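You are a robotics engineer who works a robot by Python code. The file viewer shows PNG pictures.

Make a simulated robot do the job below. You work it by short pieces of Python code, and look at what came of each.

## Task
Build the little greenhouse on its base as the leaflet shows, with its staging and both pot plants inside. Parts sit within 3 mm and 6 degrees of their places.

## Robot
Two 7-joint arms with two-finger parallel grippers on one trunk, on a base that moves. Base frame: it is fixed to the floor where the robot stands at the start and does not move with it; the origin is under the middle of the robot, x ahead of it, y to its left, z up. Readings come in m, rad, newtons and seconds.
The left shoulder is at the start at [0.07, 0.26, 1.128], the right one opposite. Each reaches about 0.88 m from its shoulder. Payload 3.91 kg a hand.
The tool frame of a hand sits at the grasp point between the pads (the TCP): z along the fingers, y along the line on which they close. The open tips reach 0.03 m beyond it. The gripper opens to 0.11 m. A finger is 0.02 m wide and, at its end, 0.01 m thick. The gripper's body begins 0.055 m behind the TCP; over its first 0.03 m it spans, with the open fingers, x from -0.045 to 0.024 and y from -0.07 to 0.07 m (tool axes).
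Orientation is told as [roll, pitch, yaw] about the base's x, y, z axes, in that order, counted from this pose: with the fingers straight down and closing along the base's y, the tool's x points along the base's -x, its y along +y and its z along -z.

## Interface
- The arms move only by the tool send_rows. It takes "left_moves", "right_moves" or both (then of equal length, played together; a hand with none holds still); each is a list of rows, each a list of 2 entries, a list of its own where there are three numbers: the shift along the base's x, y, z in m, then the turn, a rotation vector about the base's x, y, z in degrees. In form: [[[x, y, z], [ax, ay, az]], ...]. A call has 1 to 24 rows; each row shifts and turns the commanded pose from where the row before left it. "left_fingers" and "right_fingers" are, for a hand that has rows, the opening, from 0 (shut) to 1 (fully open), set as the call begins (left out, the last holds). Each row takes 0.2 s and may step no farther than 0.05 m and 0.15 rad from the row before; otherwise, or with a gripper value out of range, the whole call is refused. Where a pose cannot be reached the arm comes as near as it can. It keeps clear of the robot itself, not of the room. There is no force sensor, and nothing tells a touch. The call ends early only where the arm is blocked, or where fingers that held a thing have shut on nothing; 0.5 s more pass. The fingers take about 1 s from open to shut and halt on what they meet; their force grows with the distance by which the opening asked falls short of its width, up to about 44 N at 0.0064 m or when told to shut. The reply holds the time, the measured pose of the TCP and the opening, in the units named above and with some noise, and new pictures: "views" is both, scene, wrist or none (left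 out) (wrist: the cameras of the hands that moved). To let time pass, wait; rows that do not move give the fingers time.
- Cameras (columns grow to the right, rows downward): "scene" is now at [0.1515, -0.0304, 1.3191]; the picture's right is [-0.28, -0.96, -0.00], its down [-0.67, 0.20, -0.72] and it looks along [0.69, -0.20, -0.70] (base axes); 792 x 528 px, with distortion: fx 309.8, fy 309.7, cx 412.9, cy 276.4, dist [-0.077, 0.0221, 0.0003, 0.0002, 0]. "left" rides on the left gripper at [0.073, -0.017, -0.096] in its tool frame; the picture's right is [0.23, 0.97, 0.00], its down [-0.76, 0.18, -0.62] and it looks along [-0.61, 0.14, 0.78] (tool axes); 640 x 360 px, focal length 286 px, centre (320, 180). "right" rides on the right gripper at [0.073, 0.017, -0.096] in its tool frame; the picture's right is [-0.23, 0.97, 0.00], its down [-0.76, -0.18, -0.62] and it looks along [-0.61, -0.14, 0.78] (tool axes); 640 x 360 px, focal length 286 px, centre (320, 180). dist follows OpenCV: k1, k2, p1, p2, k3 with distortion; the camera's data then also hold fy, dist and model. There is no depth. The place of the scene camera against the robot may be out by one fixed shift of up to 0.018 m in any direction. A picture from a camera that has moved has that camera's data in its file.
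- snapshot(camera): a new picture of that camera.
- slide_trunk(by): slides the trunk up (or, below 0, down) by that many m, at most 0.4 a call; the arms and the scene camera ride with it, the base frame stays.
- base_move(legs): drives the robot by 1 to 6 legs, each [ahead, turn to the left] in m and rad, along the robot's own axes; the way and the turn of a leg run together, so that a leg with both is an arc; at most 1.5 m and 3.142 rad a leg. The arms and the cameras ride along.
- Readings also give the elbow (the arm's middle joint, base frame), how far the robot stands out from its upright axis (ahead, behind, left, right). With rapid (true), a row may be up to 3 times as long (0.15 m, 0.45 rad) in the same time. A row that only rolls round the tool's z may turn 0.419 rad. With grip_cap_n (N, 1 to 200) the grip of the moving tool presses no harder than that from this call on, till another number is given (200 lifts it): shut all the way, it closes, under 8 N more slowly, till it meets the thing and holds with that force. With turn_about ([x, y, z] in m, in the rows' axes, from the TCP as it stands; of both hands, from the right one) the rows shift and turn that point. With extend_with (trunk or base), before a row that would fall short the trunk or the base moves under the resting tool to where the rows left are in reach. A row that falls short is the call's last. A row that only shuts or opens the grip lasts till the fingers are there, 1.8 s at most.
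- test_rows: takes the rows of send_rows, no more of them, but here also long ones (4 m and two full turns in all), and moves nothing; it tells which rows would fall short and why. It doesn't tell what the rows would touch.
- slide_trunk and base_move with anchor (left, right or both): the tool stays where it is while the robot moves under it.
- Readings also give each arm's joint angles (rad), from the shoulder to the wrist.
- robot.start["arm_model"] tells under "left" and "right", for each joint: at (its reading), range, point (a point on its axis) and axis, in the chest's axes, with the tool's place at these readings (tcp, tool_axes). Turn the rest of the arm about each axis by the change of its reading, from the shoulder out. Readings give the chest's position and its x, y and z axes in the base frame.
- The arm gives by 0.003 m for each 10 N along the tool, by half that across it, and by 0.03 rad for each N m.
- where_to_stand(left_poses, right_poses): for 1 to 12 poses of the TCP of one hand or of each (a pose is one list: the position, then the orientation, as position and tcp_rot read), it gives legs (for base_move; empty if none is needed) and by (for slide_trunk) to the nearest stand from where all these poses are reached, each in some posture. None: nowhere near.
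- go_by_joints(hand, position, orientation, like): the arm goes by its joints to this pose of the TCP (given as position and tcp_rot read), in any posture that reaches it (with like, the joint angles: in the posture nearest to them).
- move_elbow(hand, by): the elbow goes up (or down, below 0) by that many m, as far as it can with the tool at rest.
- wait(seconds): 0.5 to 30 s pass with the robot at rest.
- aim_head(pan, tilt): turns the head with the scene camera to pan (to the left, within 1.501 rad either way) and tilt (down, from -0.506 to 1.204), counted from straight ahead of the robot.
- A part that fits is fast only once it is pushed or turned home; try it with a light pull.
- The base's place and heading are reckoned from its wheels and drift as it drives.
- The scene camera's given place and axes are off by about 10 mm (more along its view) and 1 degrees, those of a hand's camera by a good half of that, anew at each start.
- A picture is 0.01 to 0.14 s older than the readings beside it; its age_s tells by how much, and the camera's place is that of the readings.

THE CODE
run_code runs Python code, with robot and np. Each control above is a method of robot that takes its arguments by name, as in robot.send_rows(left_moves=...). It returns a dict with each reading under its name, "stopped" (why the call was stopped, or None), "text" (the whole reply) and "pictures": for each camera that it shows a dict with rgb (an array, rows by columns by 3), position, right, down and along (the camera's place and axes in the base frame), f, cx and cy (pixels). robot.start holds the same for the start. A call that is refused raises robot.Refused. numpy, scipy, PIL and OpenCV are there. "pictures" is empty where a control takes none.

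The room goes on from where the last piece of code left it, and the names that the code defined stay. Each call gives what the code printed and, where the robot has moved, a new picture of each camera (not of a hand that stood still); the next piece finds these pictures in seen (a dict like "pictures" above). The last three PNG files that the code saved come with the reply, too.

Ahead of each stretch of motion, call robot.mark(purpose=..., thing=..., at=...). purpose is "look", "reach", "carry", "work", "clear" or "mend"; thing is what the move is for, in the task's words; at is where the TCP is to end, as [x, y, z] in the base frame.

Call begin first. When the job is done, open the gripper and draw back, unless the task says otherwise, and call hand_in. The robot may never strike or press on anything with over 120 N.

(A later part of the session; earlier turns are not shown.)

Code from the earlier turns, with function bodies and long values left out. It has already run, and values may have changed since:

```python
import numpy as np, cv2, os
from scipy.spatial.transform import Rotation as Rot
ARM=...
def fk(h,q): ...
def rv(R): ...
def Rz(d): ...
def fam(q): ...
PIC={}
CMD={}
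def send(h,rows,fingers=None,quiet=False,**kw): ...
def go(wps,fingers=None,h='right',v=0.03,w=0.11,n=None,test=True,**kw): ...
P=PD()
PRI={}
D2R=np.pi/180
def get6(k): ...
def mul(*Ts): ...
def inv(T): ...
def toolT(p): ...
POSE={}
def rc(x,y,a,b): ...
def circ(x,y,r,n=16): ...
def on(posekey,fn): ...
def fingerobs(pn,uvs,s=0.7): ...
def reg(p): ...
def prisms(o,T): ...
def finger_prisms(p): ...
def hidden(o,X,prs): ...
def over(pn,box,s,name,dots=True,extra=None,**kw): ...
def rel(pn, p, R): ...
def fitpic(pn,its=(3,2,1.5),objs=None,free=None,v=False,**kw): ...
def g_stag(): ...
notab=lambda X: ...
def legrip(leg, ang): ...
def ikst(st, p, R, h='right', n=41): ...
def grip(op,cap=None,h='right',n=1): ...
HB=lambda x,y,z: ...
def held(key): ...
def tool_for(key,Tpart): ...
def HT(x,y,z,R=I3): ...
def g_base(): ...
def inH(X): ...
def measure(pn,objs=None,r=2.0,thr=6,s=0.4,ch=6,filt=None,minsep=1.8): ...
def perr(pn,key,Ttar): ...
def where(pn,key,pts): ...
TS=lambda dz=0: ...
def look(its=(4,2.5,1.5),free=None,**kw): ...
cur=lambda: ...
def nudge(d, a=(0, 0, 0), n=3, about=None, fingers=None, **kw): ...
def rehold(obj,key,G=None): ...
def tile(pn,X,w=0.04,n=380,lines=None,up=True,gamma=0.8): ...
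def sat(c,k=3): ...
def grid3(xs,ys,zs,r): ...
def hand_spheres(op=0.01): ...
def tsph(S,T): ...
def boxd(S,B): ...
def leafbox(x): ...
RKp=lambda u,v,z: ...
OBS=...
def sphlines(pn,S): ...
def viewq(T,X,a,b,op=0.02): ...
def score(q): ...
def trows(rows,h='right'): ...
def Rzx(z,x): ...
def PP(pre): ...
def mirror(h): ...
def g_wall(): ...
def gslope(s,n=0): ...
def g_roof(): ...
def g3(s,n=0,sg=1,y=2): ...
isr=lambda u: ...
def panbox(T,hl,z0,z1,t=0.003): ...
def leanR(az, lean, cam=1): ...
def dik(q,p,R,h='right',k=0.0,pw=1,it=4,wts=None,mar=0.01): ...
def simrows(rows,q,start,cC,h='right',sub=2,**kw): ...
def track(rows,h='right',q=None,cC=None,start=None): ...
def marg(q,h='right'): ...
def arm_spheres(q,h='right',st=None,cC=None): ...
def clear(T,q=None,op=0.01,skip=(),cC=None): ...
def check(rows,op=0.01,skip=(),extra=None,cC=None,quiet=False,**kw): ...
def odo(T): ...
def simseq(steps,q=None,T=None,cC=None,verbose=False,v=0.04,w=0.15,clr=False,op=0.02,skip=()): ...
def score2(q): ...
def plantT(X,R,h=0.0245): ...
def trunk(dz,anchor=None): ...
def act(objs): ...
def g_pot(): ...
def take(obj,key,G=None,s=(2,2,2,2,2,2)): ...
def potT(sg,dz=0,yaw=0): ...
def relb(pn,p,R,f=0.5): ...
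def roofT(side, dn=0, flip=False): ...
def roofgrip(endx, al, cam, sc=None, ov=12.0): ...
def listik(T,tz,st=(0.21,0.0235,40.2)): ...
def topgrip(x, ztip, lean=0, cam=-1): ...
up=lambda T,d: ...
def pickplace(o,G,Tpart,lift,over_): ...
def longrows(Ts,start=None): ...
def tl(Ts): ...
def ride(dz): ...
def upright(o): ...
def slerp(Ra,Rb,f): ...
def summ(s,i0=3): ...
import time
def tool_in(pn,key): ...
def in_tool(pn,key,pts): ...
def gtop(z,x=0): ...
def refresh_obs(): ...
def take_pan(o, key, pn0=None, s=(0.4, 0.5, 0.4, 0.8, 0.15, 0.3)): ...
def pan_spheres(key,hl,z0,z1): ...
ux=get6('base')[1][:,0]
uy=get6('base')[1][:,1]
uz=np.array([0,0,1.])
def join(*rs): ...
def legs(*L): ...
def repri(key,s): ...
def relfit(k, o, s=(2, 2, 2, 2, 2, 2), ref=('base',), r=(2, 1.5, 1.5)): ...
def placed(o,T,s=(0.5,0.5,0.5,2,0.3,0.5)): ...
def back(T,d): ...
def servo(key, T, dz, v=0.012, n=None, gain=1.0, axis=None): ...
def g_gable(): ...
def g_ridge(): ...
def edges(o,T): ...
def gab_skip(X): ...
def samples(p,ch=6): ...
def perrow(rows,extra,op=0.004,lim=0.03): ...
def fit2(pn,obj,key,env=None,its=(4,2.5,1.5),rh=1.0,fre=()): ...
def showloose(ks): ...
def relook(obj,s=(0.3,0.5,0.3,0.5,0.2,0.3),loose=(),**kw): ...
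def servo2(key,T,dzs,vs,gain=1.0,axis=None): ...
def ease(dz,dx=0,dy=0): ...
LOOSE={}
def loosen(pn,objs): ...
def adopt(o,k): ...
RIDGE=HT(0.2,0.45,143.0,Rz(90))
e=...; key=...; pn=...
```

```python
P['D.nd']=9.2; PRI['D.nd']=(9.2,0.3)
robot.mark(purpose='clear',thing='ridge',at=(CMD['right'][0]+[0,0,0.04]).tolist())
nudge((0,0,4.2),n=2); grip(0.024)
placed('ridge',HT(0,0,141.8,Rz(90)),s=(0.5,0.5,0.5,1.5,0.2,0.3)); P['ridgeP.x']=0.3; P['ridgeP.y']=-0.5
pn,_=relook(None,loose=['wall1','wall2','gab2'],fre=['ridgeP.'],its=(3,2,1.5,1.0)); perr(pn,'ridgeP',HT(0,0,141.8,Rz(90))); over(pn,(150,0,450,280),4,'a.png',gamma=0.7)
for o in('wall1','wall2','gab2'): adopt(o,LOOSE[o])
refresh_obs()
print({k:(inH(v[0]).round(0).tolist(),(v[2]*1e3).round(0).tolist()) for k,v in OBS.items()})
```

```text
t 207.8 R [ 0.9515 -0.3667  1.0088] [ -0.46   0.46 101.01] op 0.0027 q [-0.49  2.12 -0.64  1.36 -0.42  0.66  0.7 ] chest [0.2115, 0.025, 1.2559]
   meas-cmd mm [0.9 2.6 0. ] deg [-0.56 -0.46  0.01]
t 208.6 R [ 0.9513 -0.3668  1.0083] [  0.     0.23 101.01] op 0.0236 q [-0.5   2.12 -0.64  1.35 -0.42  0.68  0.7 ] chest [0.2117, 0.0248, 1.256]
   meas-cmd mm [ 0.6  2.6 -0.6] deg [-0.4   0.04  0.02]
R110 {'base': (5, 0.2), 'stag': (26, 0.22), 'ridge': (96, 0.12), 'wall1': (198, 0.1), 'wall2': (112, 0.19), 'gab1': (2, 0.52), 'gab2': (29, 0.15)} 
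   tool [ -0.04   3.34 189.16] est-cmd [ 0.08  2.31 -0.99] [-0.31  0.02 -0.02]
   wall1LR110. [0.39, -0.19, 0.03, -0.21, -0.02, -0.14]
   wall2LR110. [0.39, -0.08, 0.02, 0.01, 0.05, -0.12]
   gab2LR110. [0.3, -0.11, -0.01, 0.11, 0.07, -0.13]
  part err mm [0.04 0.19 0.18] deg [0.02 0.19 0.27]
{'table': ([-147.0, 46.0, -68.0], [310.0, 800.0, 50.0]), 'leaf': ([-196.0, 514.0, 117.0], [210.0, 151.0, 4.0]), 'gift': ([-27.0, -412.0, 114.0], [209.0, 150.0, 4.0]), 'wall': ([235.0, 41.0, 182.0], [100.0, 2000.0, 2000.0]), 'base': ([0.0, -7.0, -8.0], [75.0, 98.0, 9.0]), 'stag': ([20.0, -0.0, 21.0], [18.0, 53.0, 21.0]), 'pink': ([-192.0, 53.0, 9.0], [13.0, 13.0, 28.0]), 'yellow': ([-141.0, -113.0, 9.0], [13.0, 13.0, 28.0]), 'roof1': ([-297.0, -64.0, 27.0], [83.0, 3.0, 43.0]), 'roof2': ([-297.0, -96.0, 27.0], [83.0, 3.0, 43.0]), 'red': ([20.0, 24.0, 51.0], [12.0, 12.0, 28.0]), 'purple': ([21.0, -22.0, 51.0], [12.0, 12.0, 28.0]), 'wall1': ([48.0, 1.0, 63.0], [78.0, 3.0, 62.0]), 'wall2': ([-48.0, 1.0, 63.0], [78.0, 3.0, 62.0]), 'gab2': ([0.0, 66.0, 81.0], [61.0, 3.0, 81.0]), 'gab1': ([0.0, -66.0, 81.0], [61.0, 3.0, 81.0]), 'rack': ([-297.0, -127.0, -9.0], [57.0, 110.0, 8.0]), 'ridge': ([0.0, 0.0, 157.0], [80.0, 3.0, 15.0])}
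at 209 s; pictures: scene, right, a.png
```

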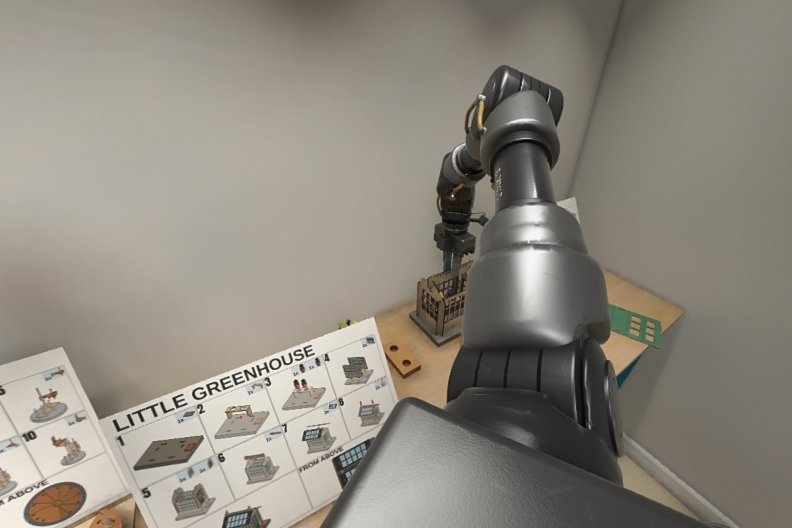

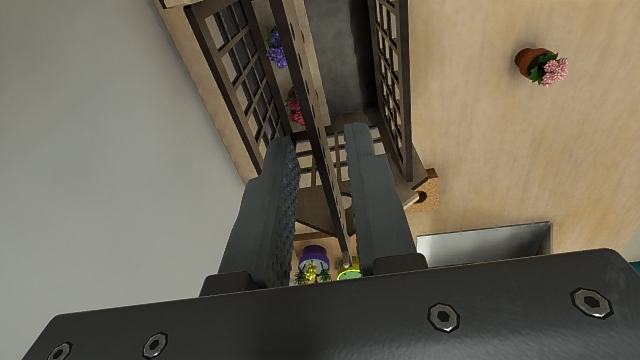

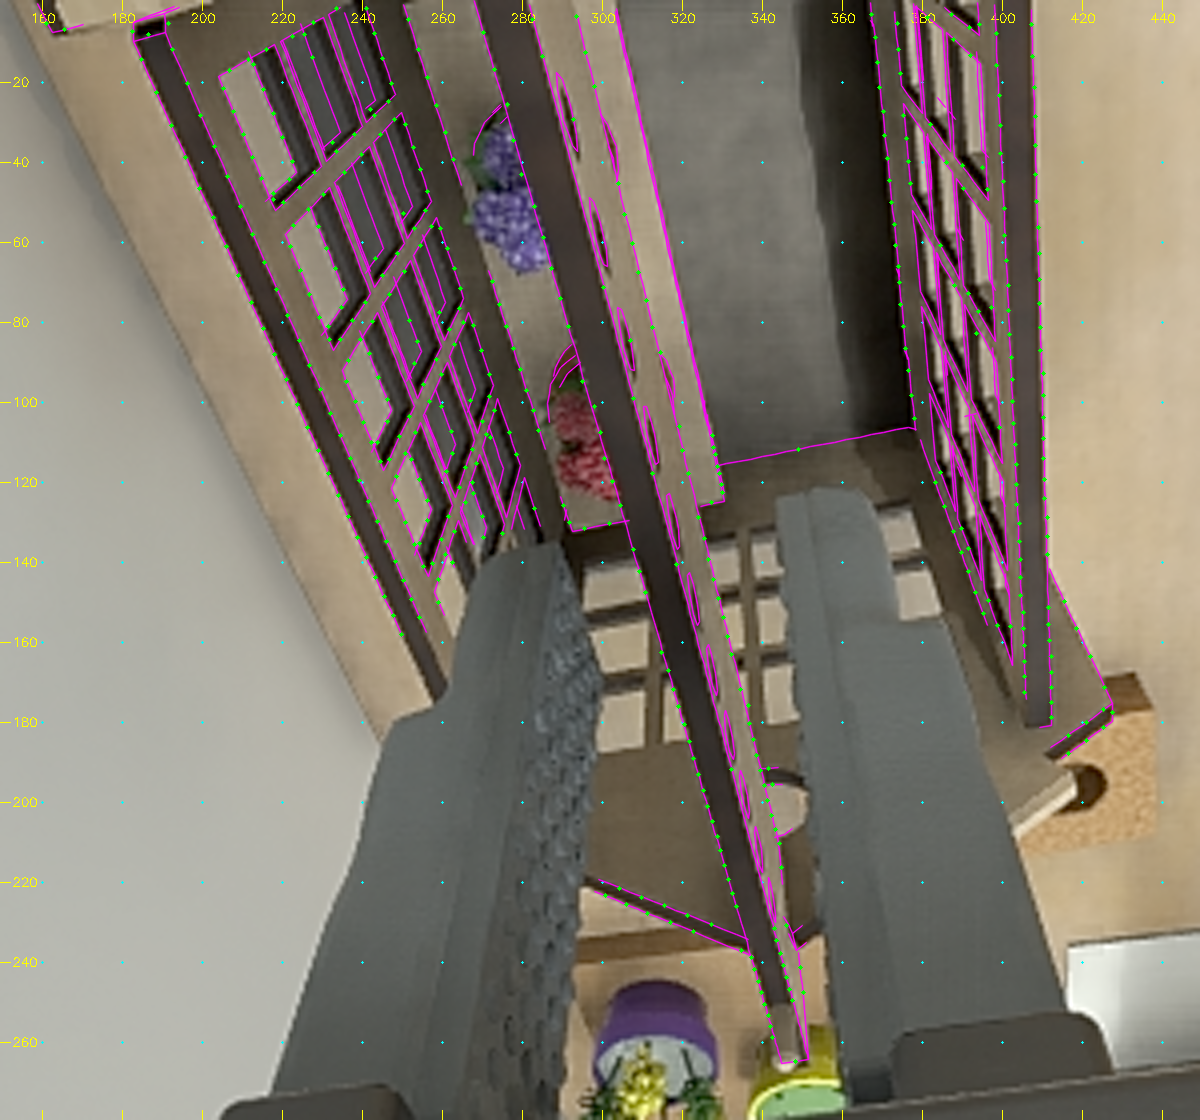

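```python
def rgrip(endx,al,cam,sc=None,ov=12.0): return roofgrip(endx,al,cam,sc,ov)
def roof_target(side,endx,hend,dn=0):
    for flip in (False,True):
        T=roofT(side,dn,flip)
        if np.sign((T[1][:,0]*endx)@uy)==hend: return T
BODYS=lambda op:hand_spheres(op)[16:]
def clear2(T,q,cC,skip=(),op=0.01):
    S=np.r_[tsph(BODYS(op),T),arm_spheres(q,cC=cC)]; return min((boxd(S,B),k) for k,B in OBS.items() if k not in skip)
def opts(T,tz,st=(0.211,0.024,40.2),skip=()):
    cC=(np.array([st[0],st[1],tz]),Rz(st[2])); d={}
    for mg,q,e in ikst((*st,tz),*odo(T),n=61):
        c,k=clear2(T,q,cC,skip); f=fam(q)+('+' if q[2]>0 else '-'); sc=min(mg,c*10)
        if f not in d or sc>d[f][0]: d[f]=(sc,mg,c,k,q)
    return d
def so(d): return ' | '.join('%s m%.2f c%d(%s)'%(f,v[1],v[2]*1e3,v[3]) for f,v in d.items() if v[0]>0.04)
t_=time.time()
for tz in (1.26,1.40):
  print('== tz',tz)
  for al in (25,40,60,75,90):
    for cam in (1,-1):
        print('al',al,'cam',cam)
        for endx in (1,-1):
            s_=so(opts(mul(get6('roof1R'),rgrip(endx,al,cam)),tz))
            if s_: print('   pick',endx,s_)
        for side in (1,-1):
            for hend in (1,-1):
                s_=so(opts(mul(roof_target(side,1,hend),rgrip(1,al,cam)),tz))
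                if s_: print('   place','back' if side>0 else 'front','L' if hend>0 else 'R',s_)
print(time.time()-t_)
```

```text
== tz 1.26
al 25 cam 1
   pick -1 Co+ m0.07 c42(roof2) | Ai- m0.06 c42(roof2) | Ao- m0.06 c42(roof2) | Di+ m0.05 c42(roof2)
   place back L Do- m0.51 c7(gab2) | Ci+ m0.51 c7(gab2) | Co+ m0.50 c7(gab2)
al 25 cam -1
   pick 1 Ao- m0.60 c42(roof2) | Bi+ m0.31 c42(roof2) | Bo+ m0.18 c42(roof2) | Ai- m0.08 c42(roof2)
   pick -1 Co+ m0.07 c42(roof2) | Ai- m0.06 c42(roof2) | Ao- m0.06 c42(roof2) | Di+ m0.05 c42(roof2)
   place back L Do- m0.51 c25(gab2) | Ci+ m0.51 c25(gab2) | Co+ m0.51 c25(gab2)
   place back R Bo+ m0.45 c26(gab1) | Bi- m0.35 c26(gab1) | Ao- m0.30 c26(gab1) | Ci+ m0.29 c26(gab1) | Ai+ m0.28 c26(gab1) | Co+ m0.23 c26(gab1) | Ai- m0.07 c26(gab1)
al 40 cam 1
   pick -1 Co+ m0.17 c48(roof2) | Bo+ m0.07 c48(roof2)
   place back L Ci+ m0.20 c32(gab2) | Ci- m0.44 c32(gab2) | Co+ m0.34 c32(gab2)
al 40 cam -1
   pick -1 Co+ m0.17 c48(roof2) | Bo+ m0.07 c48(roof2)
   place back L Ci+ m0.45 c33(gab2) | Co+ m0.45 c33(gab2) | Ci- m0.45 c33(gab2)
al 60 cam 1
   pick -1 Bo+ m0.26 c50(table)
   place back L Ci- m0.08 c47(leaf) | Co- m0.05 c47(leaf)
   place front L Bi+ m0.46 c40(wall) | Bo+ m0.40 c40(wall)
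al 60 cam -1
   pick -1 Bo+ m0.26 c59(table)
   place back L Ci- m0.09 c47(leaf) | Co- m0.09 c47(leaf)
   place front L Bi+ m0.47 c39(wall) | Bo+ m0.40 c39(wall)
al 75 cam 1
   pick -1 Bo+ m0.31 c27(table)
   place back L Bo+ m0.09 c5(leaf)
   place front L Bo+ m0.16 c13(leaf)
al 75 cam -1
   pick -1 Bo+ m0.22 c34(table)
   place back L Bo+ m0.09 c5(leaf)
   place front L Bo+ m0.16 c13(leaf)
al 90 cam 1
   pick -1 Bo+ m0.34 c7(table) | Bi+ m0.10 c7(table)
al 90 cam -1
   pick -1 Bo+ m0.22 c7(table) | Bi+ m0.10 c7(table)
== tz 1.4
al 25 cam 1
   pick -1 Di+ m0.50 c42(roof2) | Ci- m0.36 c42(roof2) | Co+ m0.31 c42(roof2) | Ci+ m0.20 c42(roof2)
   place back L Ci+ m0.82 c7(gab2) | Co+ m0.34 c7(gab2) | Ci- m0.33 c7(gab2)
al 25 cam -1
   pick 1 Bo- m0.64 c42(roof2) | Co+ m0.27 c42(roof2) | Ci+ m0.27 c41(gab2) | Bi+ m0.09 c42(roof2)
   pick -1 Di+ m0.50 c42(roof2) | Ci- m0.36 c42(roof2) | Co+ m0.31 c42(roof2) | Ci+ m0.20 c42(roof2)
   place back L Ci- m0.82 c25(gab2) | Ci+ m0.82 c25(gab2) | Co+ m0.34 c23(leaf)
al 40 cam 1
   pick -1 Co+ m0.35 c48(roof2) | Di+ m0.31 c48(roof2) | Bo+ m0.27 c48(roof2) | Ci- m0.20 c48(roof2) | Ci+ m0.07 c48(roof2)
   place back L Co- m0.65 c32(gab2) | Ci- m0.55 c32(gab2)
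al 40 cam -1
   pick -1 Di+ m0.31 c48(roof2) | Bo+ m0.23 c48(roof2) | Ci- m0.20 c48(roof2) | Co+ m0.16 c48(roof2) | Ci+ m0.07 c48(roof2)
   place back L Co- m0.65 c33(gab2) | Ci- m0.65 c33(gab2)
al 60 cam 1
   pick -1 Bo+ m0.37 c50(table) | Bi- m0.15 c50(table) | Ai+ m0.11 c50(table) | Bi+ m0.06 c50(table)
   place back L Co- m0.28 c41(leaf) | Ci- m0.27 c33(leaf)
   place front L Bi+ m0.42 c40(wall) | Bo+ m0.25 c40(wall)
al 60 cam -1
   pick -1 Bo+ m0.19 c59(table) | Bi- m0.15 c59(table) | Ai+ m0.11 c59(table) | Bi+ m0.06 c59(table)
   place back L Ci- m0.28 c35(leaf) | Co- m0.28 c36(leaf)
   place front L Bi+ m0.59 c39(wall) | Bo+ m0.25 c39(wall)
al 75 cam 1
   pick -1 Bo+ m0.38 c27(table) | Bi+ m0.35 c27(table) | Co- m0.04 c27(table)
   place back L Co- m0.13 c26(wall) | Ci- m0.12 c26(wall)
   place front L Bi+ m0.26 c24(leaf) | Bo+ m0.42 c12(leaf)
al 75 cam -1
   pick -1 Bi+ m0.35 c34(table) | Bo+ m0.27 c34(table) | Co- m0.04 c34(table)
   place back L Ci- m0.13 c38(leaf) | Co- m0.13 c38(leaf)
   place front L Bi+ m0.26 c24(leaf) | Bo+ m0.42 c12(leaf)
al 90 cam 1
   pick -1 Bi+ m0.40 c7(table) | Bo+ m0.40 c7(table) | Co- m0.11 c7(table)
al 90 cam -1
   pick -1 Bi+ m0.40 c7(table) | Bo+ m0.40 c7(table) | Co- m0.11 c7(table)
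   place back L Bi+ m0.32 c20(leaf) | Co- m0.25 c26(wall) | Ci- m0.11 c12(leaf)
2.8969290256500244
at 209 s; pictures: none, as the robot has not moved
```

```python
def elbow(q,cC): return cC[1]@fk('right',q)[2][3]+cC[0]
def selfmotion(q,T,cC,sg,n=200,step=0.03):
    c,C=cC; out=[q]; prev=None; lo,hi=ARM['right']['rng'].T
    for i in range(n):
        x,Rx_,Pp,A=fk('right',q); J=np.r_[np.cross(A,x-Pp).T,0.3*A.T]; v=np.linalg.svd(J)[2][-1]
        if prev is None: v=v*np.sign((elbow(q+1e-3*v,cC)-elbow(q,cC))[2])*sg
        else: v=v*np.sign(v@prev)
        prev=v; q2=q+step*v
        if marg(q2)<0.02: break
        q,e=dik(q2,C.T@(T[0]-c),C.T@T[1]); out.append(q)
    return np.array(out)
GB=rgrip(1,25,-1); PB=mul(get6('roof1R'),GB); RB=roof_target(1,1,-1); QB=mul(RB,GB); nB=get6('base')[1]@np.array([np.sin(35*D2R),0,np.cos(35*D2R)])
def sh(T,d): return (T[0]+d,T[1])
T0=toolT(PIC[cur()])
seqB=[odo(x) for x in [up(T0,0.04),(back(PB,0.04)[0]+uz*0.10+ux*0.03,slerp(T0[1],PB[1],0.9)),back(PB,0.04),PB,up(PB,0.03),(PB[0]+uz*0.12+ux*0.03,slerp(PB[1],QB[1],0.05)),sh(QB,uz*0.08-ux*0.04),sh(QB,nB*0.03+uz*0.03),sh(QB,nB*0.02),QB,back(QB,0.05)]]
s=simseq(seqB,verbose=True)
Q=selfmotion(s['q'],s['T'],s['cC'],-1)
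for q in Q[::8]: print(q.round(2),fam(q),'%.2f'%marg(q),inH(elbow(q,s['cC'])).round(0),clear2(mul(get6('st3'),s['T']),q,s['cC'],skip=('gab1','ridge')))
for o in('roof1','roof2'):
  for al in (55,60,65):
    for cam in(1,-1):
        d=opts(mul(get6(o+'R'),rgrip(-1,al,cam)),1.258); e=opts(mul(roof_target(-1,-1,1),rgrip(-1,al,cam)),1.258)
        print(o,al,cam,so(d),d['Bo+'][4].round(2),'||',so(e),e['Bo+'][4].round(2),e['Bi+'][4].round(2))
```

```text
[ 0.951 -0.367  1.048] tz 1.26 True marg 0.38 [-0.42  2.18 -0.69  1.37 -0.44  0.74  0.69] Ao elbow [ 0.72 -0.31  1.43] 
   [ 0.809 -0.463  1.009] tz 1.26 True marg 0.39 [-0.29  2.03 -0.84  1.38 -0.94  0.75  1.66] Ao elbow [ 0.71 -0.35  1.39] 
   [ 0.78  -0.469  0.909] tz 1.26 True marg 0.52 [-0.38  1.82 -0.75  1.31 -0.95  0.62  1.81] Ao elbow [ 0.71 -0.38  1.31] 
   [ 0.763 -0.472  0.872] tz 1.26 True marg 0.54 [-0.38  1.74 -0.76  1.31 -0.92  0.56  1.82] Ao elbow [ 0.71 -0.39  1.29] 
   [ 0.763 -0.472  0.902] tz 1.26 True marg 0.61 [-0.32  1.83 -0.87  1.38 -0.85  0.6   1.87] Ao elbow [ 0.71 -0.38  1.32] 
   [ 0.793 -0.466  0.992] tz 1.26 True marg 0.57 [-0.23  2.   -0.94  1.37 -0.87  0.81  1.87] Ao elbow [ 0.7  -0.37  1.38] 
   [ 0.949 -0.465  1.05 ] tz 1.26 True marg 0.27 [ 1.8   2.04 -1.76  1.11 -0.82  0.67  2.74] Ao elbow [ 0.55 -0.49  1.22] 
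   [ 1.005 -0.454  1.025] tz 1.26 True marg 0.25 [ 1.94  1.87 -2.01  0.87 -0.71  0.77  2.75] Ao elbow [ 0.62 -0.46  1.21] 
   [ 0.999 -0.455  0.987] tz 1.26 True marg 0.24 [ 2.08  1.88 -2.22  0.85 -0.61  0.79  2.76] Ao elbow [ 0.62 -0.45  1.19] 
   [ 0.988 -0.458  0.97 ] tz 1.26 True marg 0.25 [ 2.1   1.92 -2.26  0.87 -0.59  0.78  2.75] Ao elbow [ 0.61 -0.46  1.19] 
   [ 0.956 -0.485  0.996] tz 1.26 True marg 0.27 [ 1.9   1.98 -2.04  0.92 -0.67  0.81  2.71] Ao elbow [ 0.58 -0.47  1.2 ] 
[ 1.9   1.98 -2.04  0.92 -0.67  0.81  2.71] Ao 0.29 [-388.  -34.  384.] (np.float64(0.058218853107945404), 'gift')
[ 1.99  1.97 -2.01  0.87 -0.83  0.78  2.58] Ao 0.42 [-381.  -31.  376.] (np.float64(0.058218853107945404), 'gift')
[ 2.09  1.96 -1.99  0.79 -0.98  0.73  2.45] Ao 0.49 [-371.  -28.  369.] (np.float64(0.058218853107945404), 'gift')
[ 2.19  1.94 -1.97  0.7  -1.12  0.68  2.32] Ao 0.35 [-359.  -23.  365.] (np.float64(0.058218853107945404), 'gift')
[ 2.28  1.91 -1.96  0.59 -1.24  0.62  2.19] Ao 0.23 [-345.  -18.  364.] (np.float64(0.058218853107945404), 'gift')
[ 2.38  1.87 -1.98  0.45 -1.34  0.58  2.06] Ao 0.13 [-327.  -13.  368.] (np.float64(0.058218853107945404), 'gift')
[ 2.47  1.82 -2.08  0.31 -1.39  0.61  1.97] Ao 0.08 [-307.   -6.  378.] (np.float64(0.058218853107945404), 'gift')
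[ 2.56  1.77 -2.25  0.21 -1.4   0.7   1.93] Ao 0.07 [-292.    1.  384.] (np.float64(0.058218853107945404), 'gift')
[ 2.66  1.74 -2.44  0.16 -1.4   0.79  1.92] Ao 0.07 [-281.    6.  387.] (np.float64(0.058218853107945404), 'gift')
roof1 55 1 Bo+ m0.25 c55(roof2) [-0.9   0.02  1.65  1.63 -1.21  0.17  0.48] || Bi+ m0.51 c29(wall) | Bo+ m0.36 c29(wall) [ 1.48  0.14  2.21  1.32 -0.05  1.03 -2.14] [ 1.34  0.1   1.83  1.26  0.68  0.98 -1.68]
roof1 55 -1 Bo+ m0.25 c57(roof2) [-0.9   0.02  1.65  1.63 -1.21  0.17 -2.66] || Bi+ m0.51 c29(wall) | Bo+ m0.36 c29(wall) [ 1.48  0.14  2.21  1.32 -0.05  1.03  1.  ] [1.34 0.1  1.83 1.26 0.68 0.98 1.46]
roof1 60 1 Bo+ m0.26 c50(table) [-0.87  0.    1.67  1.58 -1.21  0.25  0.42] || Bi+ m0.46 c40(wall) | Bo+ m0.40 c40(wall) [ 1.44  0.09  2.17  1.36 -0.05  0.96 -2.12] [ 1.38  0.06  2.01  1.36  0.24  0.96 -1.95]
roof1 60 -1 Bo+ m0.26 c59(table) [-0.87  0.    1.67  1.58 -1.21  0.25 -2.73] || Bi+ m0.47 c39(wall) | Bo+ m0.40 c39(wall) [ 1.44  0.09  2.17  1.36 -0.05  0.96  1.02] [1.41 0.07 2.09 1.36 0.1  0.96 1.1 ]
roof1 65 1 Bo+ m0.28 c42(table) [-0.87 -0.01  1.64  1.54 -1.16  0.35  0.37] || Bo+ m0.38 c36(leaf) | Bi+ m0.43 c34(leaf) [ 1.42  0.05  2.18  1.41 -0.15  0.9  -2.16] [ 1.39  0.03  2.1   1.41  0.    0.9  -2.08]
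roof1 65 -1 Bo+ m0.25 c51(table) [-0.89 -0.01  1.6   1.55 -1.11  0.37 -2.75] || Bo+ m0.38 c36(leaf) | Bi+ m0.43 c34(leaf) [ 1.42  0.05  2.18  1.41 -0.15  0.9   0.98] [1.39 0.03 2.1  1.41 0.   0.9  1.06]
roof2 55 1 Bo+ m0.22 c55(roof1) [-0.93  0.09  1.64  1.5  -1.21  0.22  0.44] || Bi+ m0.51 c29(wall) | Bo+ m0.36 c29(wall) [ 1.48  0.14  2.21  1.32 -0.05  1.03 -2.14] [ 1.34  0.1   1.83  1.26  0.68  0.98 -1.68]
roof2 55 -1 Bo+ m0.22 c57(roof1) [-0.93  0.09  1.64  1.5  -1.21  0.22 -2.71] || Bi+ m0.51 c29(wall) | Bo+ m0.36 c29(wall) [ 1.48  0.14  2.21  1.32 -0.05  1.03  1.  ] [1.34 0.1  1.83 1.26 0.68 0.98 1.46]
roof2 60 1 Bo+ m0.25 c49(table) [-0.9   0.08  1.66  1.45 -1.21  0.29  0.37] || Bi+ m0.46 c40(wall) | Bo+ m0.40 c40(wall) [ 1.44  0.09  2.17  1.36 -0.05  0.96 -2.12] [ 1.38  0.06  2.01  1.36  0.24  0.96 -1.95]
roof2 60 -1 Bo+ m0.23 c59(table) [-0.9   0.08  1.66  1.45 -1.21  0.29 -2.77] || Bi+ m0.47 c39(wall) | Bo+ m0.40 c39(wall) [ 1.44  0.09  2.17  1.36 -0.05  0.96  1.02] [1.41 0.07 2.09 1.36 0.1  0.96 1.1 ]
roof2 65 1 Bo+ m0.26 c42(table) [-0.88  0.08  1.67  1.39 -1.21  0.38  0.31] || Bo+ m0.38 c36(leaf) | Bi+ m0.43 c34(leaf) [ 1.42  0.05  2.18  1.41 -0.15  0.9  -2.16] [ 1.39  0.03  2.1   1.41  0.    0.9  -2.08]
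roof2 65 -1 Bo+ m0.22 c51(table) [-0.93  0.07  1.58  1.41 -1.11  0.43 -2.79] || Bo+ m0.38 c36(leaf) | Bi+ m0.43 c34(leaf) [ 1.42  0.05  2.18  1.41 -0.15  0.9   0.98] [1.39 0.03 2.1  1.41 0.   0.9  1.06]
at 209 s; pictures: none, as the robot has not moved
```

```python
pn=cur(); T0=toolT(PIC[pn])
w1=rel(pn,*up(T0,0.035)); w2=rel(pn,T0[0]+uz*0.045-ux*0.06,slerp(T0[1],PB[1],0.25)); w3=rel(pn,back(PB,0.04)[0]+uz*0.11+ux*0.005,slerp(T0[1],PB[1],0.9)); w4=rel(pn,back(PB,0.06)[0]+uz*0.012,PB[1]); w5=rel(pn,*back(PB,0.046))
rows=legs(([w1],0.012),([w2,w3,w4],0.035),([w5],0.011)); check(rows,0.015); assert trows(rows); c=perrow(rows,None,0.015)
go([w1],v=0.012)
robot.mark(purpose='reach',thing='back roof panel',at=rel(pn,*PB)[0].tolist())
send('right',legs(([w2,w3,w4],0.035),([w5],0.011)),0.015)
RK=['roof1','roof2']
pn,_=relook(None,env=RK,its=(6,4,2.5,1.5))
def terr(pn,T):
    t,R=toolT(PIC[pn]); Rb=get6('base')[1]; print('  tool err (house axes)',((t-T[0])@Rb*1e3).round(2),(np.degrees(rv(R@T[1].T))@Rb).round(2))
terr(pn,back(PB,0.046)); over(pn,(150,0,500,280),4,'a.png',gamma=0.6)
```

```text
rows 22 {'yellow': (48, 21), 'roof1': (10, 21), 'roof2': (13, 21), 'wall1': (48, 0), 'wall2': (47, 0), 'gab1': (37, 21), 'ridge': (3, 0)} ok True marg 0.35 end q [-0.36  1.83 -0.77  1.31 -0.94  0.63  1.81]
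  0 part  9000 hand ridge 2;  1 part  9000 hand ridge 5;  2 part  9000 hand ridge 12;  3 part  9000 hand ridge 20;  4 part  9000 hand ridge 23;  5 part  9000 hand ridge 27;  18 part  9000 hand roof1 27;  19 part  9000 hand roof1 19;  20 part  9000 hand roof1 12;  21 part  9000 hand roof1 10;
t 210.0 R [ 0.9507 -0.3695  1.0465] [  0.     0.23 101.07] op 0.0236 q [-0.43  2.17 -0.69  1.36 -0.45  0.73  0.68] chest [0.2117, 0.0248, 1.256]
   meas-cmd mm [0.1 0.1 1.7] deg [-0.43  0.05  0.05]
t 214.1 R [ 0.783  -0.4688  0.9166] [-0.34 24.81 10.31] op 0.0147 q [-0.39  1.83 -0.74  1.31 -0.95  0.63  1.82] chest [0.2105, 0.0238, 1.2575]
   meas-cmd mm [0.6 1.6 0.8] deg [-0.33 -0.01 -0.33]
R111 {'roof1': (62, 0.07), 'roof2': (102, 0.29)} 
   tool [-183.01  -66.61   95.65] est-cmd [ 1.96  0.79 -0.8 ] [-0.33 -0.05 -0.31]
  tool err (house axes) [ 1.56 -1.85  0.19] [-0.39 -0.28 -0.25]
at 214 s; pictures: scene, right, a.png
```

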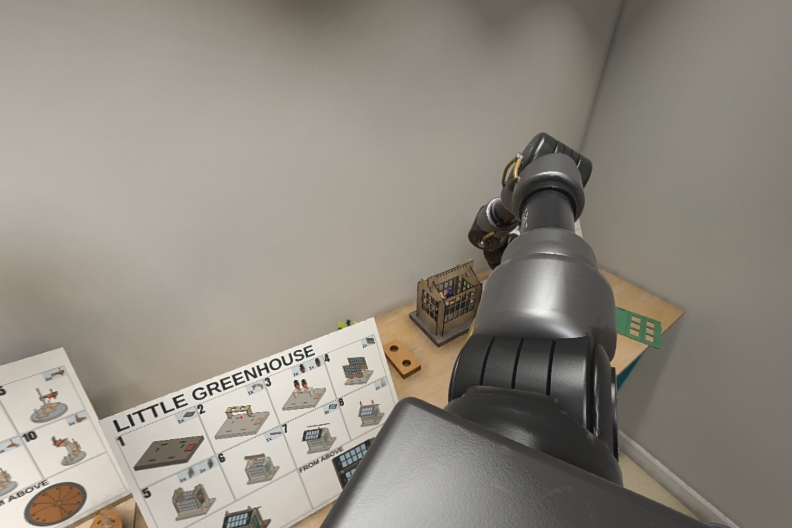

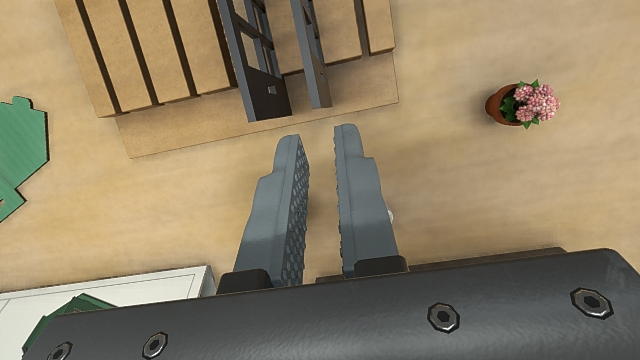

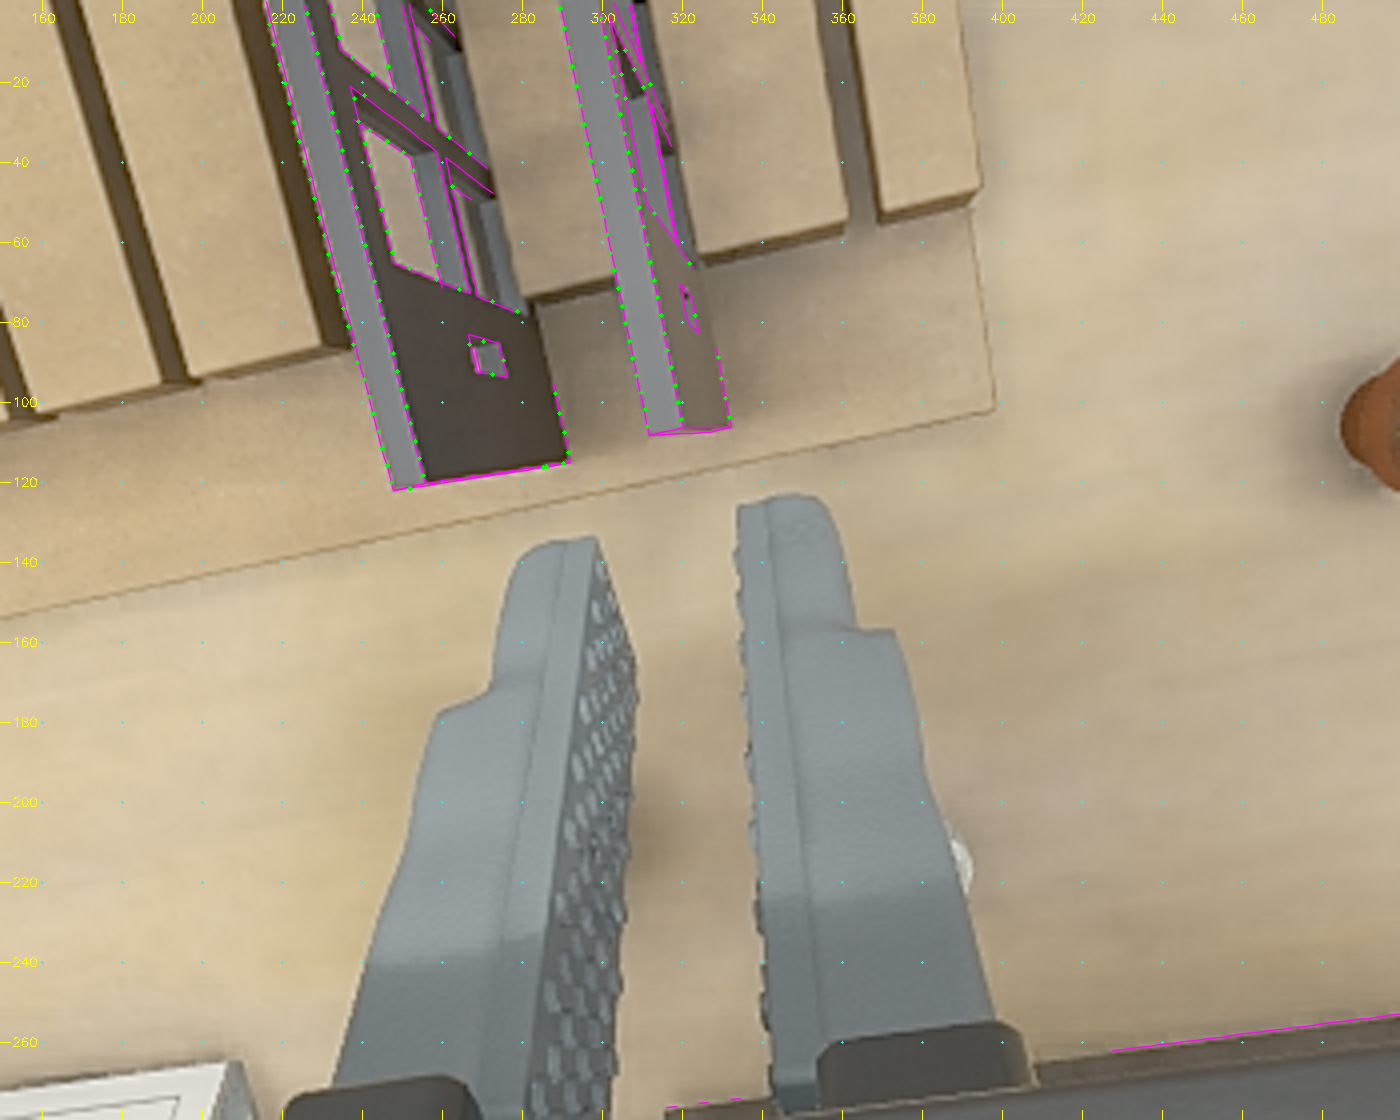

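```python
GB=rgrip(1,25,-1,ov=12.3); PB=mul(get6('roof1R'),GB)
go([rel(pn,*PB)],v=0.009,test=False)
pn0,_=relook(None,env=RK); terr(pn0,PB)
def corners(pn,key,cam):
    t,R=mul(inv(POSE[key](PIC[pn])),toolT(PIC[pn])); return (np.array([[-10*cam,0,30],[-10*cam,0,0],[10*cam,0,30]])@R.T+t*1e3).round(2)
print(corners(pn0,'roof1R',-1)); over(pn0,(150,0,500,280),4,'a.png',gamma=0.6)
```

```text
t 215.7 R [ 0.7614 -0.4716  0.8722] [ 0.06 25.27 10.89] op 0.0147 q [-0.39  1.74 -0.75  1.31 -0.92  0.55  1.82] chest [0.2108, 0.0237, 1.2575]
   meas-cmd mm [ 0.1  0.9 -1.2] deg [-0.38  0.14 -0.16]
R112 {'roof1': (99, 0.12), 'roof2': (204, 0.12)} 
   tool [-205.55  -65.42   52.74] est-cmd [ 0.92 -0.18 -1.85] [-0.34  0.06 -0.02]
  tool err (house axes) [-1.2  -0.75 -1.05] [0.01 0.11 0.28]
[[69.4  -0.86 45.67]
 [82.13 -0.8  72.83]
 [87.51 -0.77 37.18]]
at 216 s; pictures: scene, right, a.png
```

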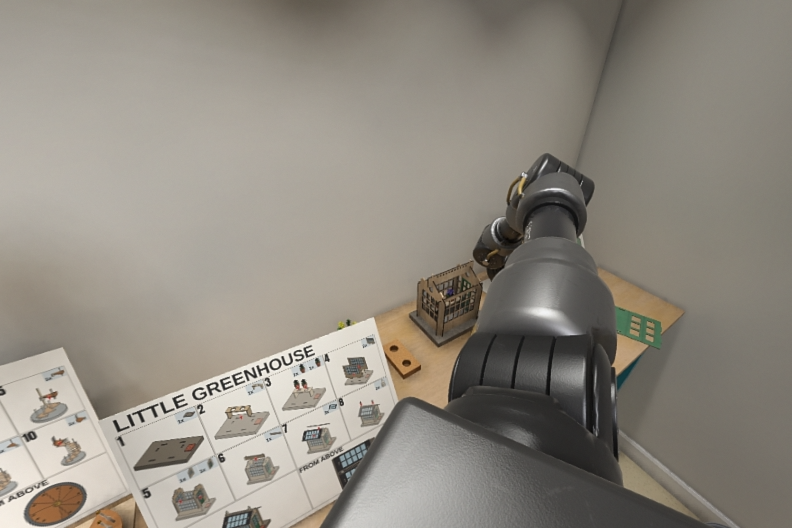

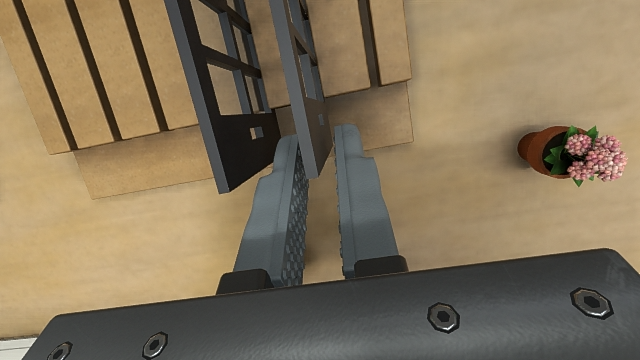

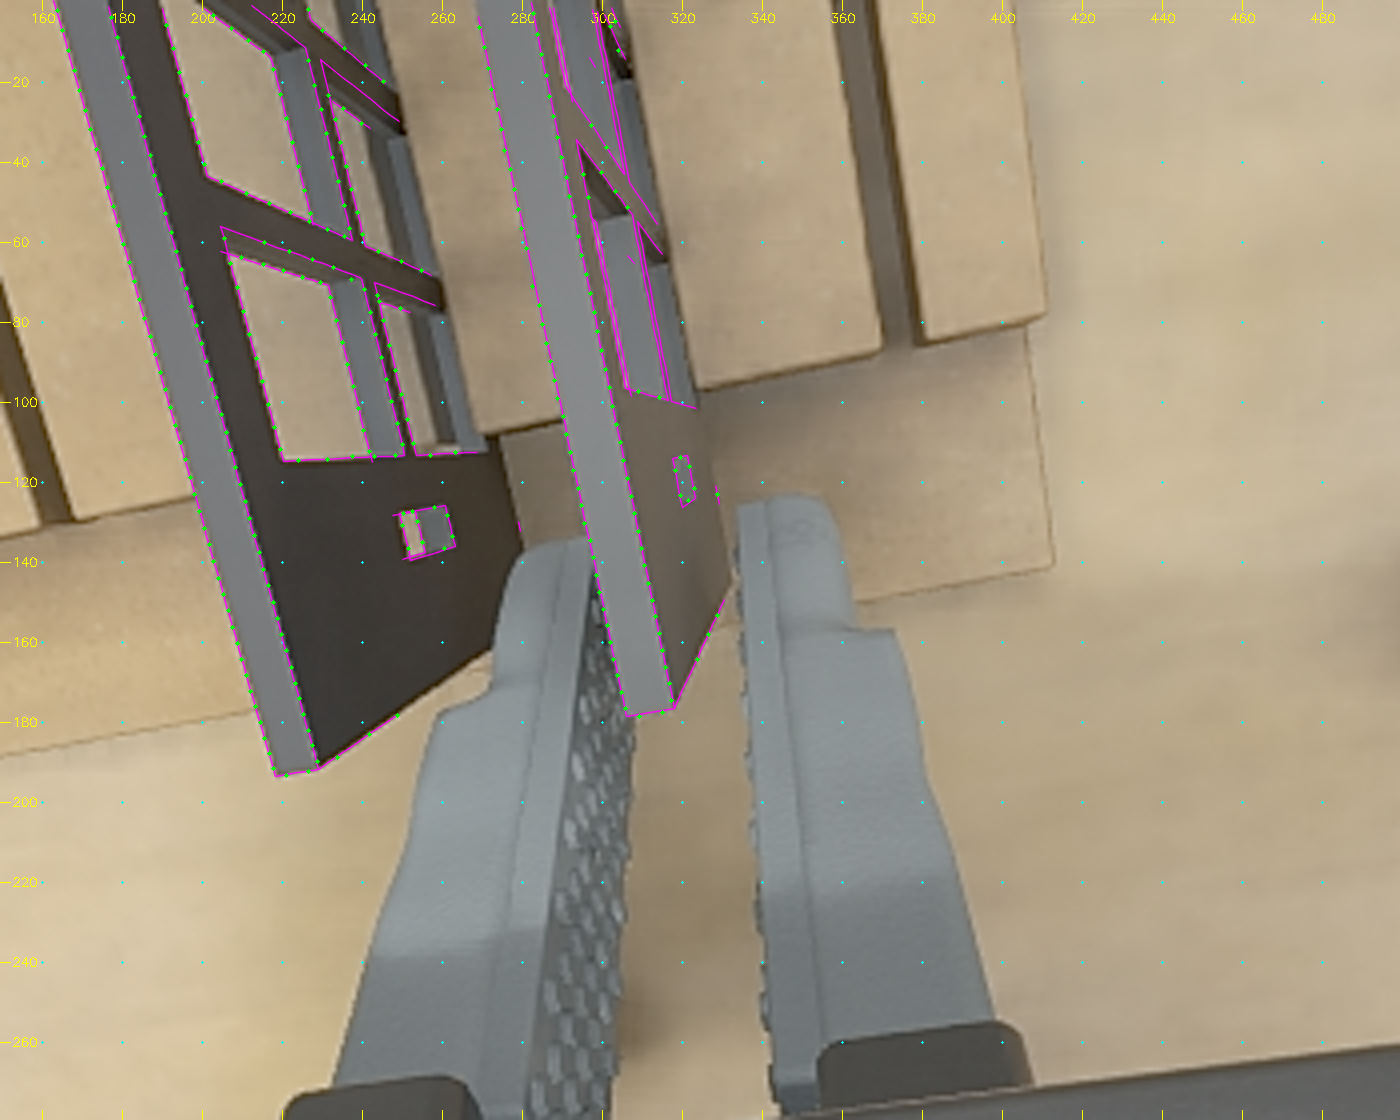

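```python
nudge((0.7,0.4,0.2),n=1)
pn0,_=relook(None,env=RK); terr(pn0,PB); cc=corners(pn0,'roof1R',-1); print(cc)
if 69.9<cc[0,0]<71.8:
    grip(0.0)
    take_pan('roof1','r1H',pn0)
    pn,key=relook('roof1',s=(0.7,0.7,0.7,1.0,0.15,0.5),env=['roof2'],rh=1.5); print(corners(pn,key,-1)); print(in_tool(pn,key,[(66,0,43),(-66,0,43)]))
    over(pn,(200,0,400,200),5,'a.png',gamma=0.6)
```

```text
t 216.5 R [ 0.762  -0.4716  0.8719] [ 0.06 25.1  10.89] op 0.0147 q [-0.39  1.74 -0.74  1.31 -0.92  0.55  1.82] chest [0.2109, 0.0237, 1.2575]
   meas-cmd mm [ 0.3  0.5 -1.3] deg [-0.4   0.05 -0.12]
R113 {'roof1': (104, 0.13), 'roof2': (200, 0.13)} 
   tool [-204.41  -64.86   52.7 ] est-cmd [ 1.32  0.07 -2.09] [-0.37 -0.02  0.  ]
  tool err (house axes) [-0.05 -0.19 -1.09] [-0.03  0.04  0.31]
[[70.57 -0.32 45.6 ]
 [83.27 -0.24 72.78]
 [88.69 -0.23 37.14]]
t 217.1 R [ 0.7625 -0.472   0.872 ] [ 0.34 25.04 11.17] op 0.0032 q [-0.39  1.74 -0.75  1.31 -0.92  0.55  1.82] chest [0.2108, 0.0238, 1.2575]
   meas-cmd mm [ 0.9  0.2 -1.1] deg [-0.14 -0.01  0.01]
R114 {'roof2': (205, 0.09), 'roof1': (98, 0.11)} 
   tool [-203.91  -65.52   52.81] est-cmd [ 1.94 -0.49 -1.98] [-0.04 -0.03  0.  ]
  slip [-0.16, 0.59, 0.1, 0.17, 0.04, -0.24]
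[[70.7  -0.16 45.55]
 [83.38 -0.03 72.74]
 [88.82 -0.11 37.09]]
[[ 13.18   0.19  34.29]
 [132.81   0.74  90.08]]
at 217 s; pictures: scene, right, a.png
```

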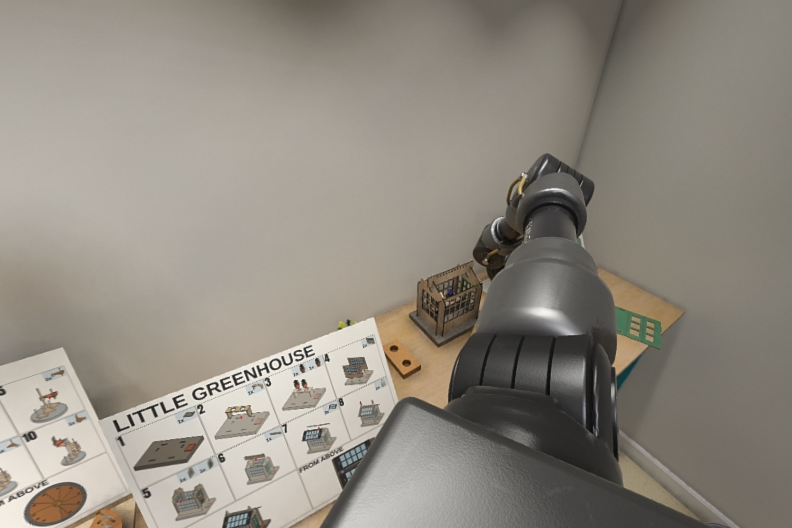

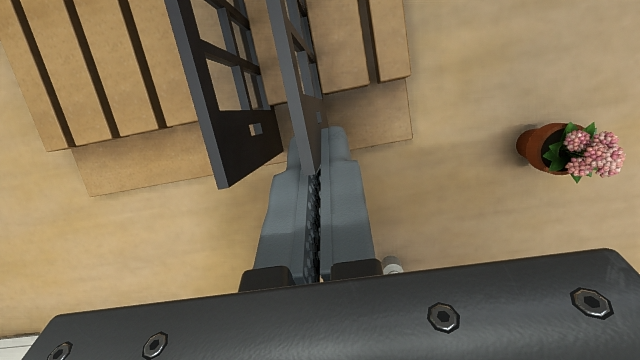

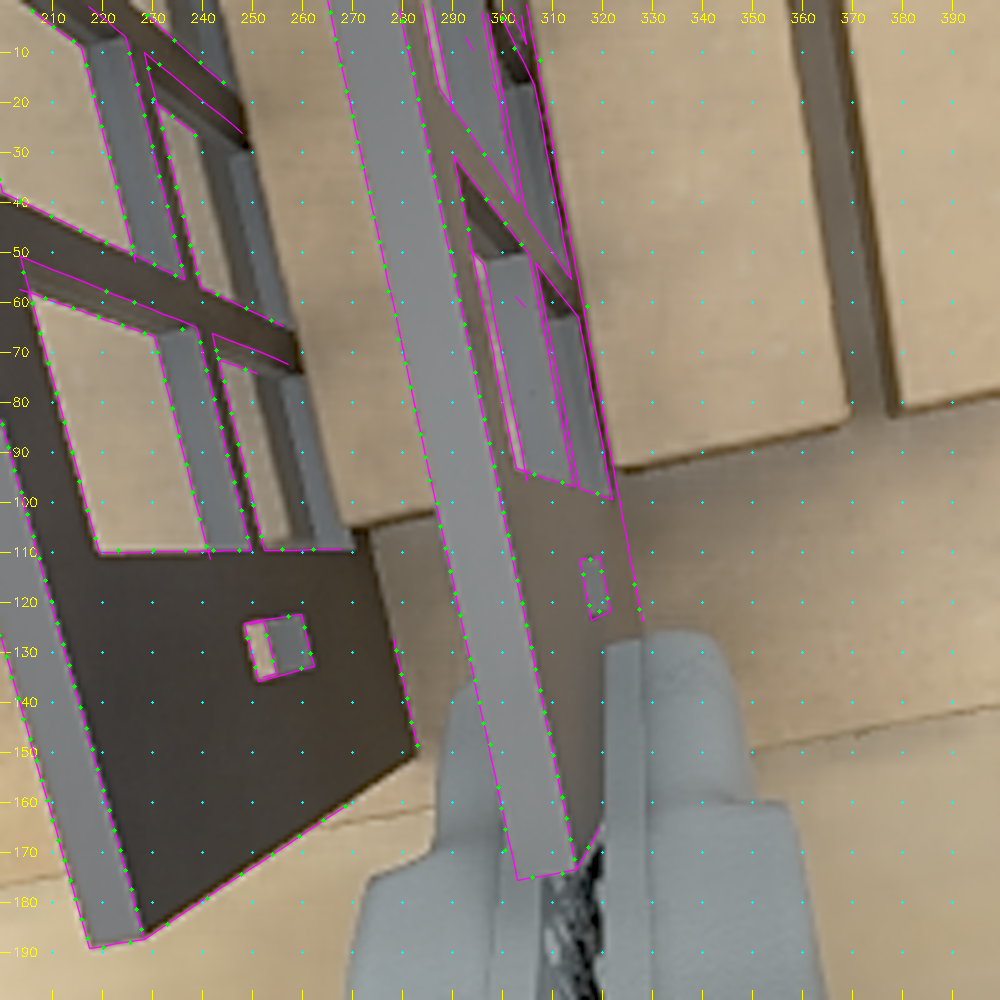

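```python
def tabpts(pn,side):
    return [on(PIC[pn]['state'][o],lambda:[(side*gslope(P['G.ts'])[0],0,gslope(P['G.ts'])[1])])(PIC[pn])[0] for o in('gab1','gab2')]
def roof_fit(pn,side,endx,hend):
    T=roof_target(side,endx,hend); a,b=tabpts(pn,side); n=get6('base')[1]@np.array([side*np.sin(P['G.be']*D2R),0,np.cos(P['G.be']*D2R)])
    x=(b-a)/np.linalg.norm(b-a)*np.sign(T[1][:,0]@(b-a)); dR=Rot.from_rotvec(np.cross(T[1][:,0],x)).as_matrix(); R=dR@T[1]
    return ((a+b)/2+n*0.002-R[:,2]*P['O.sz']*1e-3,R)
def sloterr(pn,key,side):
    b=P['G.be']*D2R; Rb=get6('base')[1]; A=Rb@np.array([[side*np.cos(b),0,-np.sin(b)],[0,1,0],[side*np.sin(b),0,np.cos(b)]]).T
    S_=on(key,lambda:[(66,0,P['O.sz']),(-66,0,P['O.sz'])])(PIC[pn]); S_=S_[np.argsort(S_@uy)]; E=(S_-np.array(tabpts(pn,side)))@A*1e3-[0,0,2]
    R=POSE[key](PIC[pn])[1]; print('  slot-tab (s,y,n): door end',E[0].round(2),'left end',E[1].round(2),'pitch err %.2f'%np.degrees(np.arcsin(R[:,2]@A[:,2]))); return E
RB=roof_fit(pn,1,1,-1); print(inH(RB[0]),inH(roof_target(1,1,-1)[0]))
robot.mark(purpose='carry',thing='back roof panel',at=rel(pn,*tool_for(key,RB))[0].tolist())
nudge((0,0,22),n=4)
pn,key=relook('roof1',s=(0.5,0.7,1.0,1.0,0.7,0.5),env=['roof2'],rh=1.5); print(corners(pn,key,-1)); print(in_tool(pn,key,[(66,0,43),(-66,0,43)]))
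over(pn,(200,0,400,200),5,'a.png',gamma=0.6)
T0=toolT(PIC[pn]); QB=tool_for(key,RB); ex=pan_spheres(key,83,0,86.3)
W_=[(T0[0]+uz*0.075+uy*0.008+ux*0.005,T0[1]),(T0[0]+uz*0.15+ux*0.07,slerp(T0[1],QB[1],0.45)),sh(QB,uz*0.095-ux*0.05-uy*0.005),sh(QB,nB*0.03+uz*0.055-uy*0.004),sh(QB,nB*0.045-uy*0.002)]
rows=legs(([rel(pn,*w) for w in W_],0.033),([rel(pn,*sh(QB,nB*0.026-uy*0.001))],0.01)); check(rows,0.004,extra=ex); print(trows(rows)); c=perrow(rows,ex)
for T,q,ok in track(rows): print(q.round(2),end=' ')
```

```text
[ 76.7444   0.3943 111.7956] [ 76.5002  -0.     111.6091]
t 218.2 R [ 0.7621 -0.4717  0.8944] [ 0.29 24.98 11.06] op 0.0029 q [-0.32  1.81 -0.85  1.37 -0.87  0.59  1.86] chest [0.2108, 0.0237, 1.2575]
   meas-cmd mm [ 0.3  1.  -0.6] deg [-0.08 -0.06 -0.06]
R115 {'roof2': (183, 0.1), 'roof1': (100, 0.07)} 
   tool [-204.6   -64.93   75.97] est-cmd [ 1.15 -0.04 -0.82] [-0.08 -0.05 -0.01]
  slip [-0.18, -0.28, 0.13, -0.15, 0.13, 0.06]
[[70.78 -0.07 45.57]
 [83.4  -0.02 72.79]
 [88.92 -0.02 37.16]]
[[ 13.25   0.09  34.34]
 [133.01   0.5   89.87]]
rows 24 {'table': (38, 0), 'gift': (39, 20), 'wall': (33, 20), 'roof2': (13, 0), 'wall1': (22, 23), 'wall2': (37, 23), 'gab2': (9, 22), 'gab1': (3, 23), 'rack': (22, 0), 'ridge': (9, 23)} ok True marg 0.10 end q [ 1.98  1.87 -2.23  0.88 -0.46  0.81  2.89]
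True
  0 part rack 21 hand roof2 13;  10 part gab1 26 hand gab1 57;  11 part gab1 17 hand gab1 49;  12 part gab1 20 hand gab1 46;  13 part gab2 11 hand gab1 47;  14 part gab2 19 hand gab1 52;  15 part ridge 21 hand ridge 51;  19 part gab2 21 hand gab1 17;  20 part gab2 11 hand gab1 5;  21 part gab2 8 hand gab1 3;  22 part gab2 8 hand gab1 2;  23 part gab2 8 hand gab1 2;
[-0.3   1.84 -0.89  1.4  -0.86  0.6   1.86] [-0.24  1.92 -0.94  1.45 -0.85  0.64  1.88] [-0.21  1.98 -0.97  1.48 -0.85  0.68  1.88] [-0.11  1.99 -1.04  1.44 -0.83  0.78  1.93] [-0.01  1.99 -1.11  1.39 -0.81  0.86  1.97] [ 0.1   2.   -1.17  1.35 -0.79  0.93  2.03] [ 0.21  2.   -1.23  1.31 -0.78  0.99  2.09] [ 0.34  2.   -1.28  1.28 -0.78  1.04  2.16] [ 0.47  2.01 -1.33  1.25 -0.78  1.06  2.23] [ 0.61  2.   -1.39  1.21 -0.78  1.07  2.3 ] [ 0.76  1.99 -1.44  1.18 -0.78  1.07  2.38] [ 0.91  1.99 -1.5   1.15 -0.77  1.04  2.45] [ 1.07  2.   -1.55  1.13 -0.76  1.01  2.53] [ 1.23  2.01 -1.61  1.13 -0.75  0.95  2.61] [ 1.38  2.02 -1.65  1.14 -0.73  0.88  2.7 ] [ 1.53  2.05 -1.69  1.15 -0.71  0.81  2.78] [ 1.66  2.06 -1.74  1.16 -0.68  0.73  2.85] [ 1.68  1.97 -1.79  1.06 -0.65  0.75  2.85] [ 1.73  1.88 -1.88  0.94 -0.61  0.79  2.87] [ 1.87  1.84 -2.09  0.87 -0.52  0.82  2.89] [ 1.95  1.84 -2.2   0.86 -0.47  0.83  2.9 ] [ 1.96  1.85 -2.21  0.87 -0.47  0.82  2.9 ] [ 1.97  1.86 -2.23  0.88 -0.46  0.82  2.89] [ 1.98  1.87 -2.23  0.88 -0.46  0.81  2.89]
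at 218 s; pictures: scene, right, a.png
```

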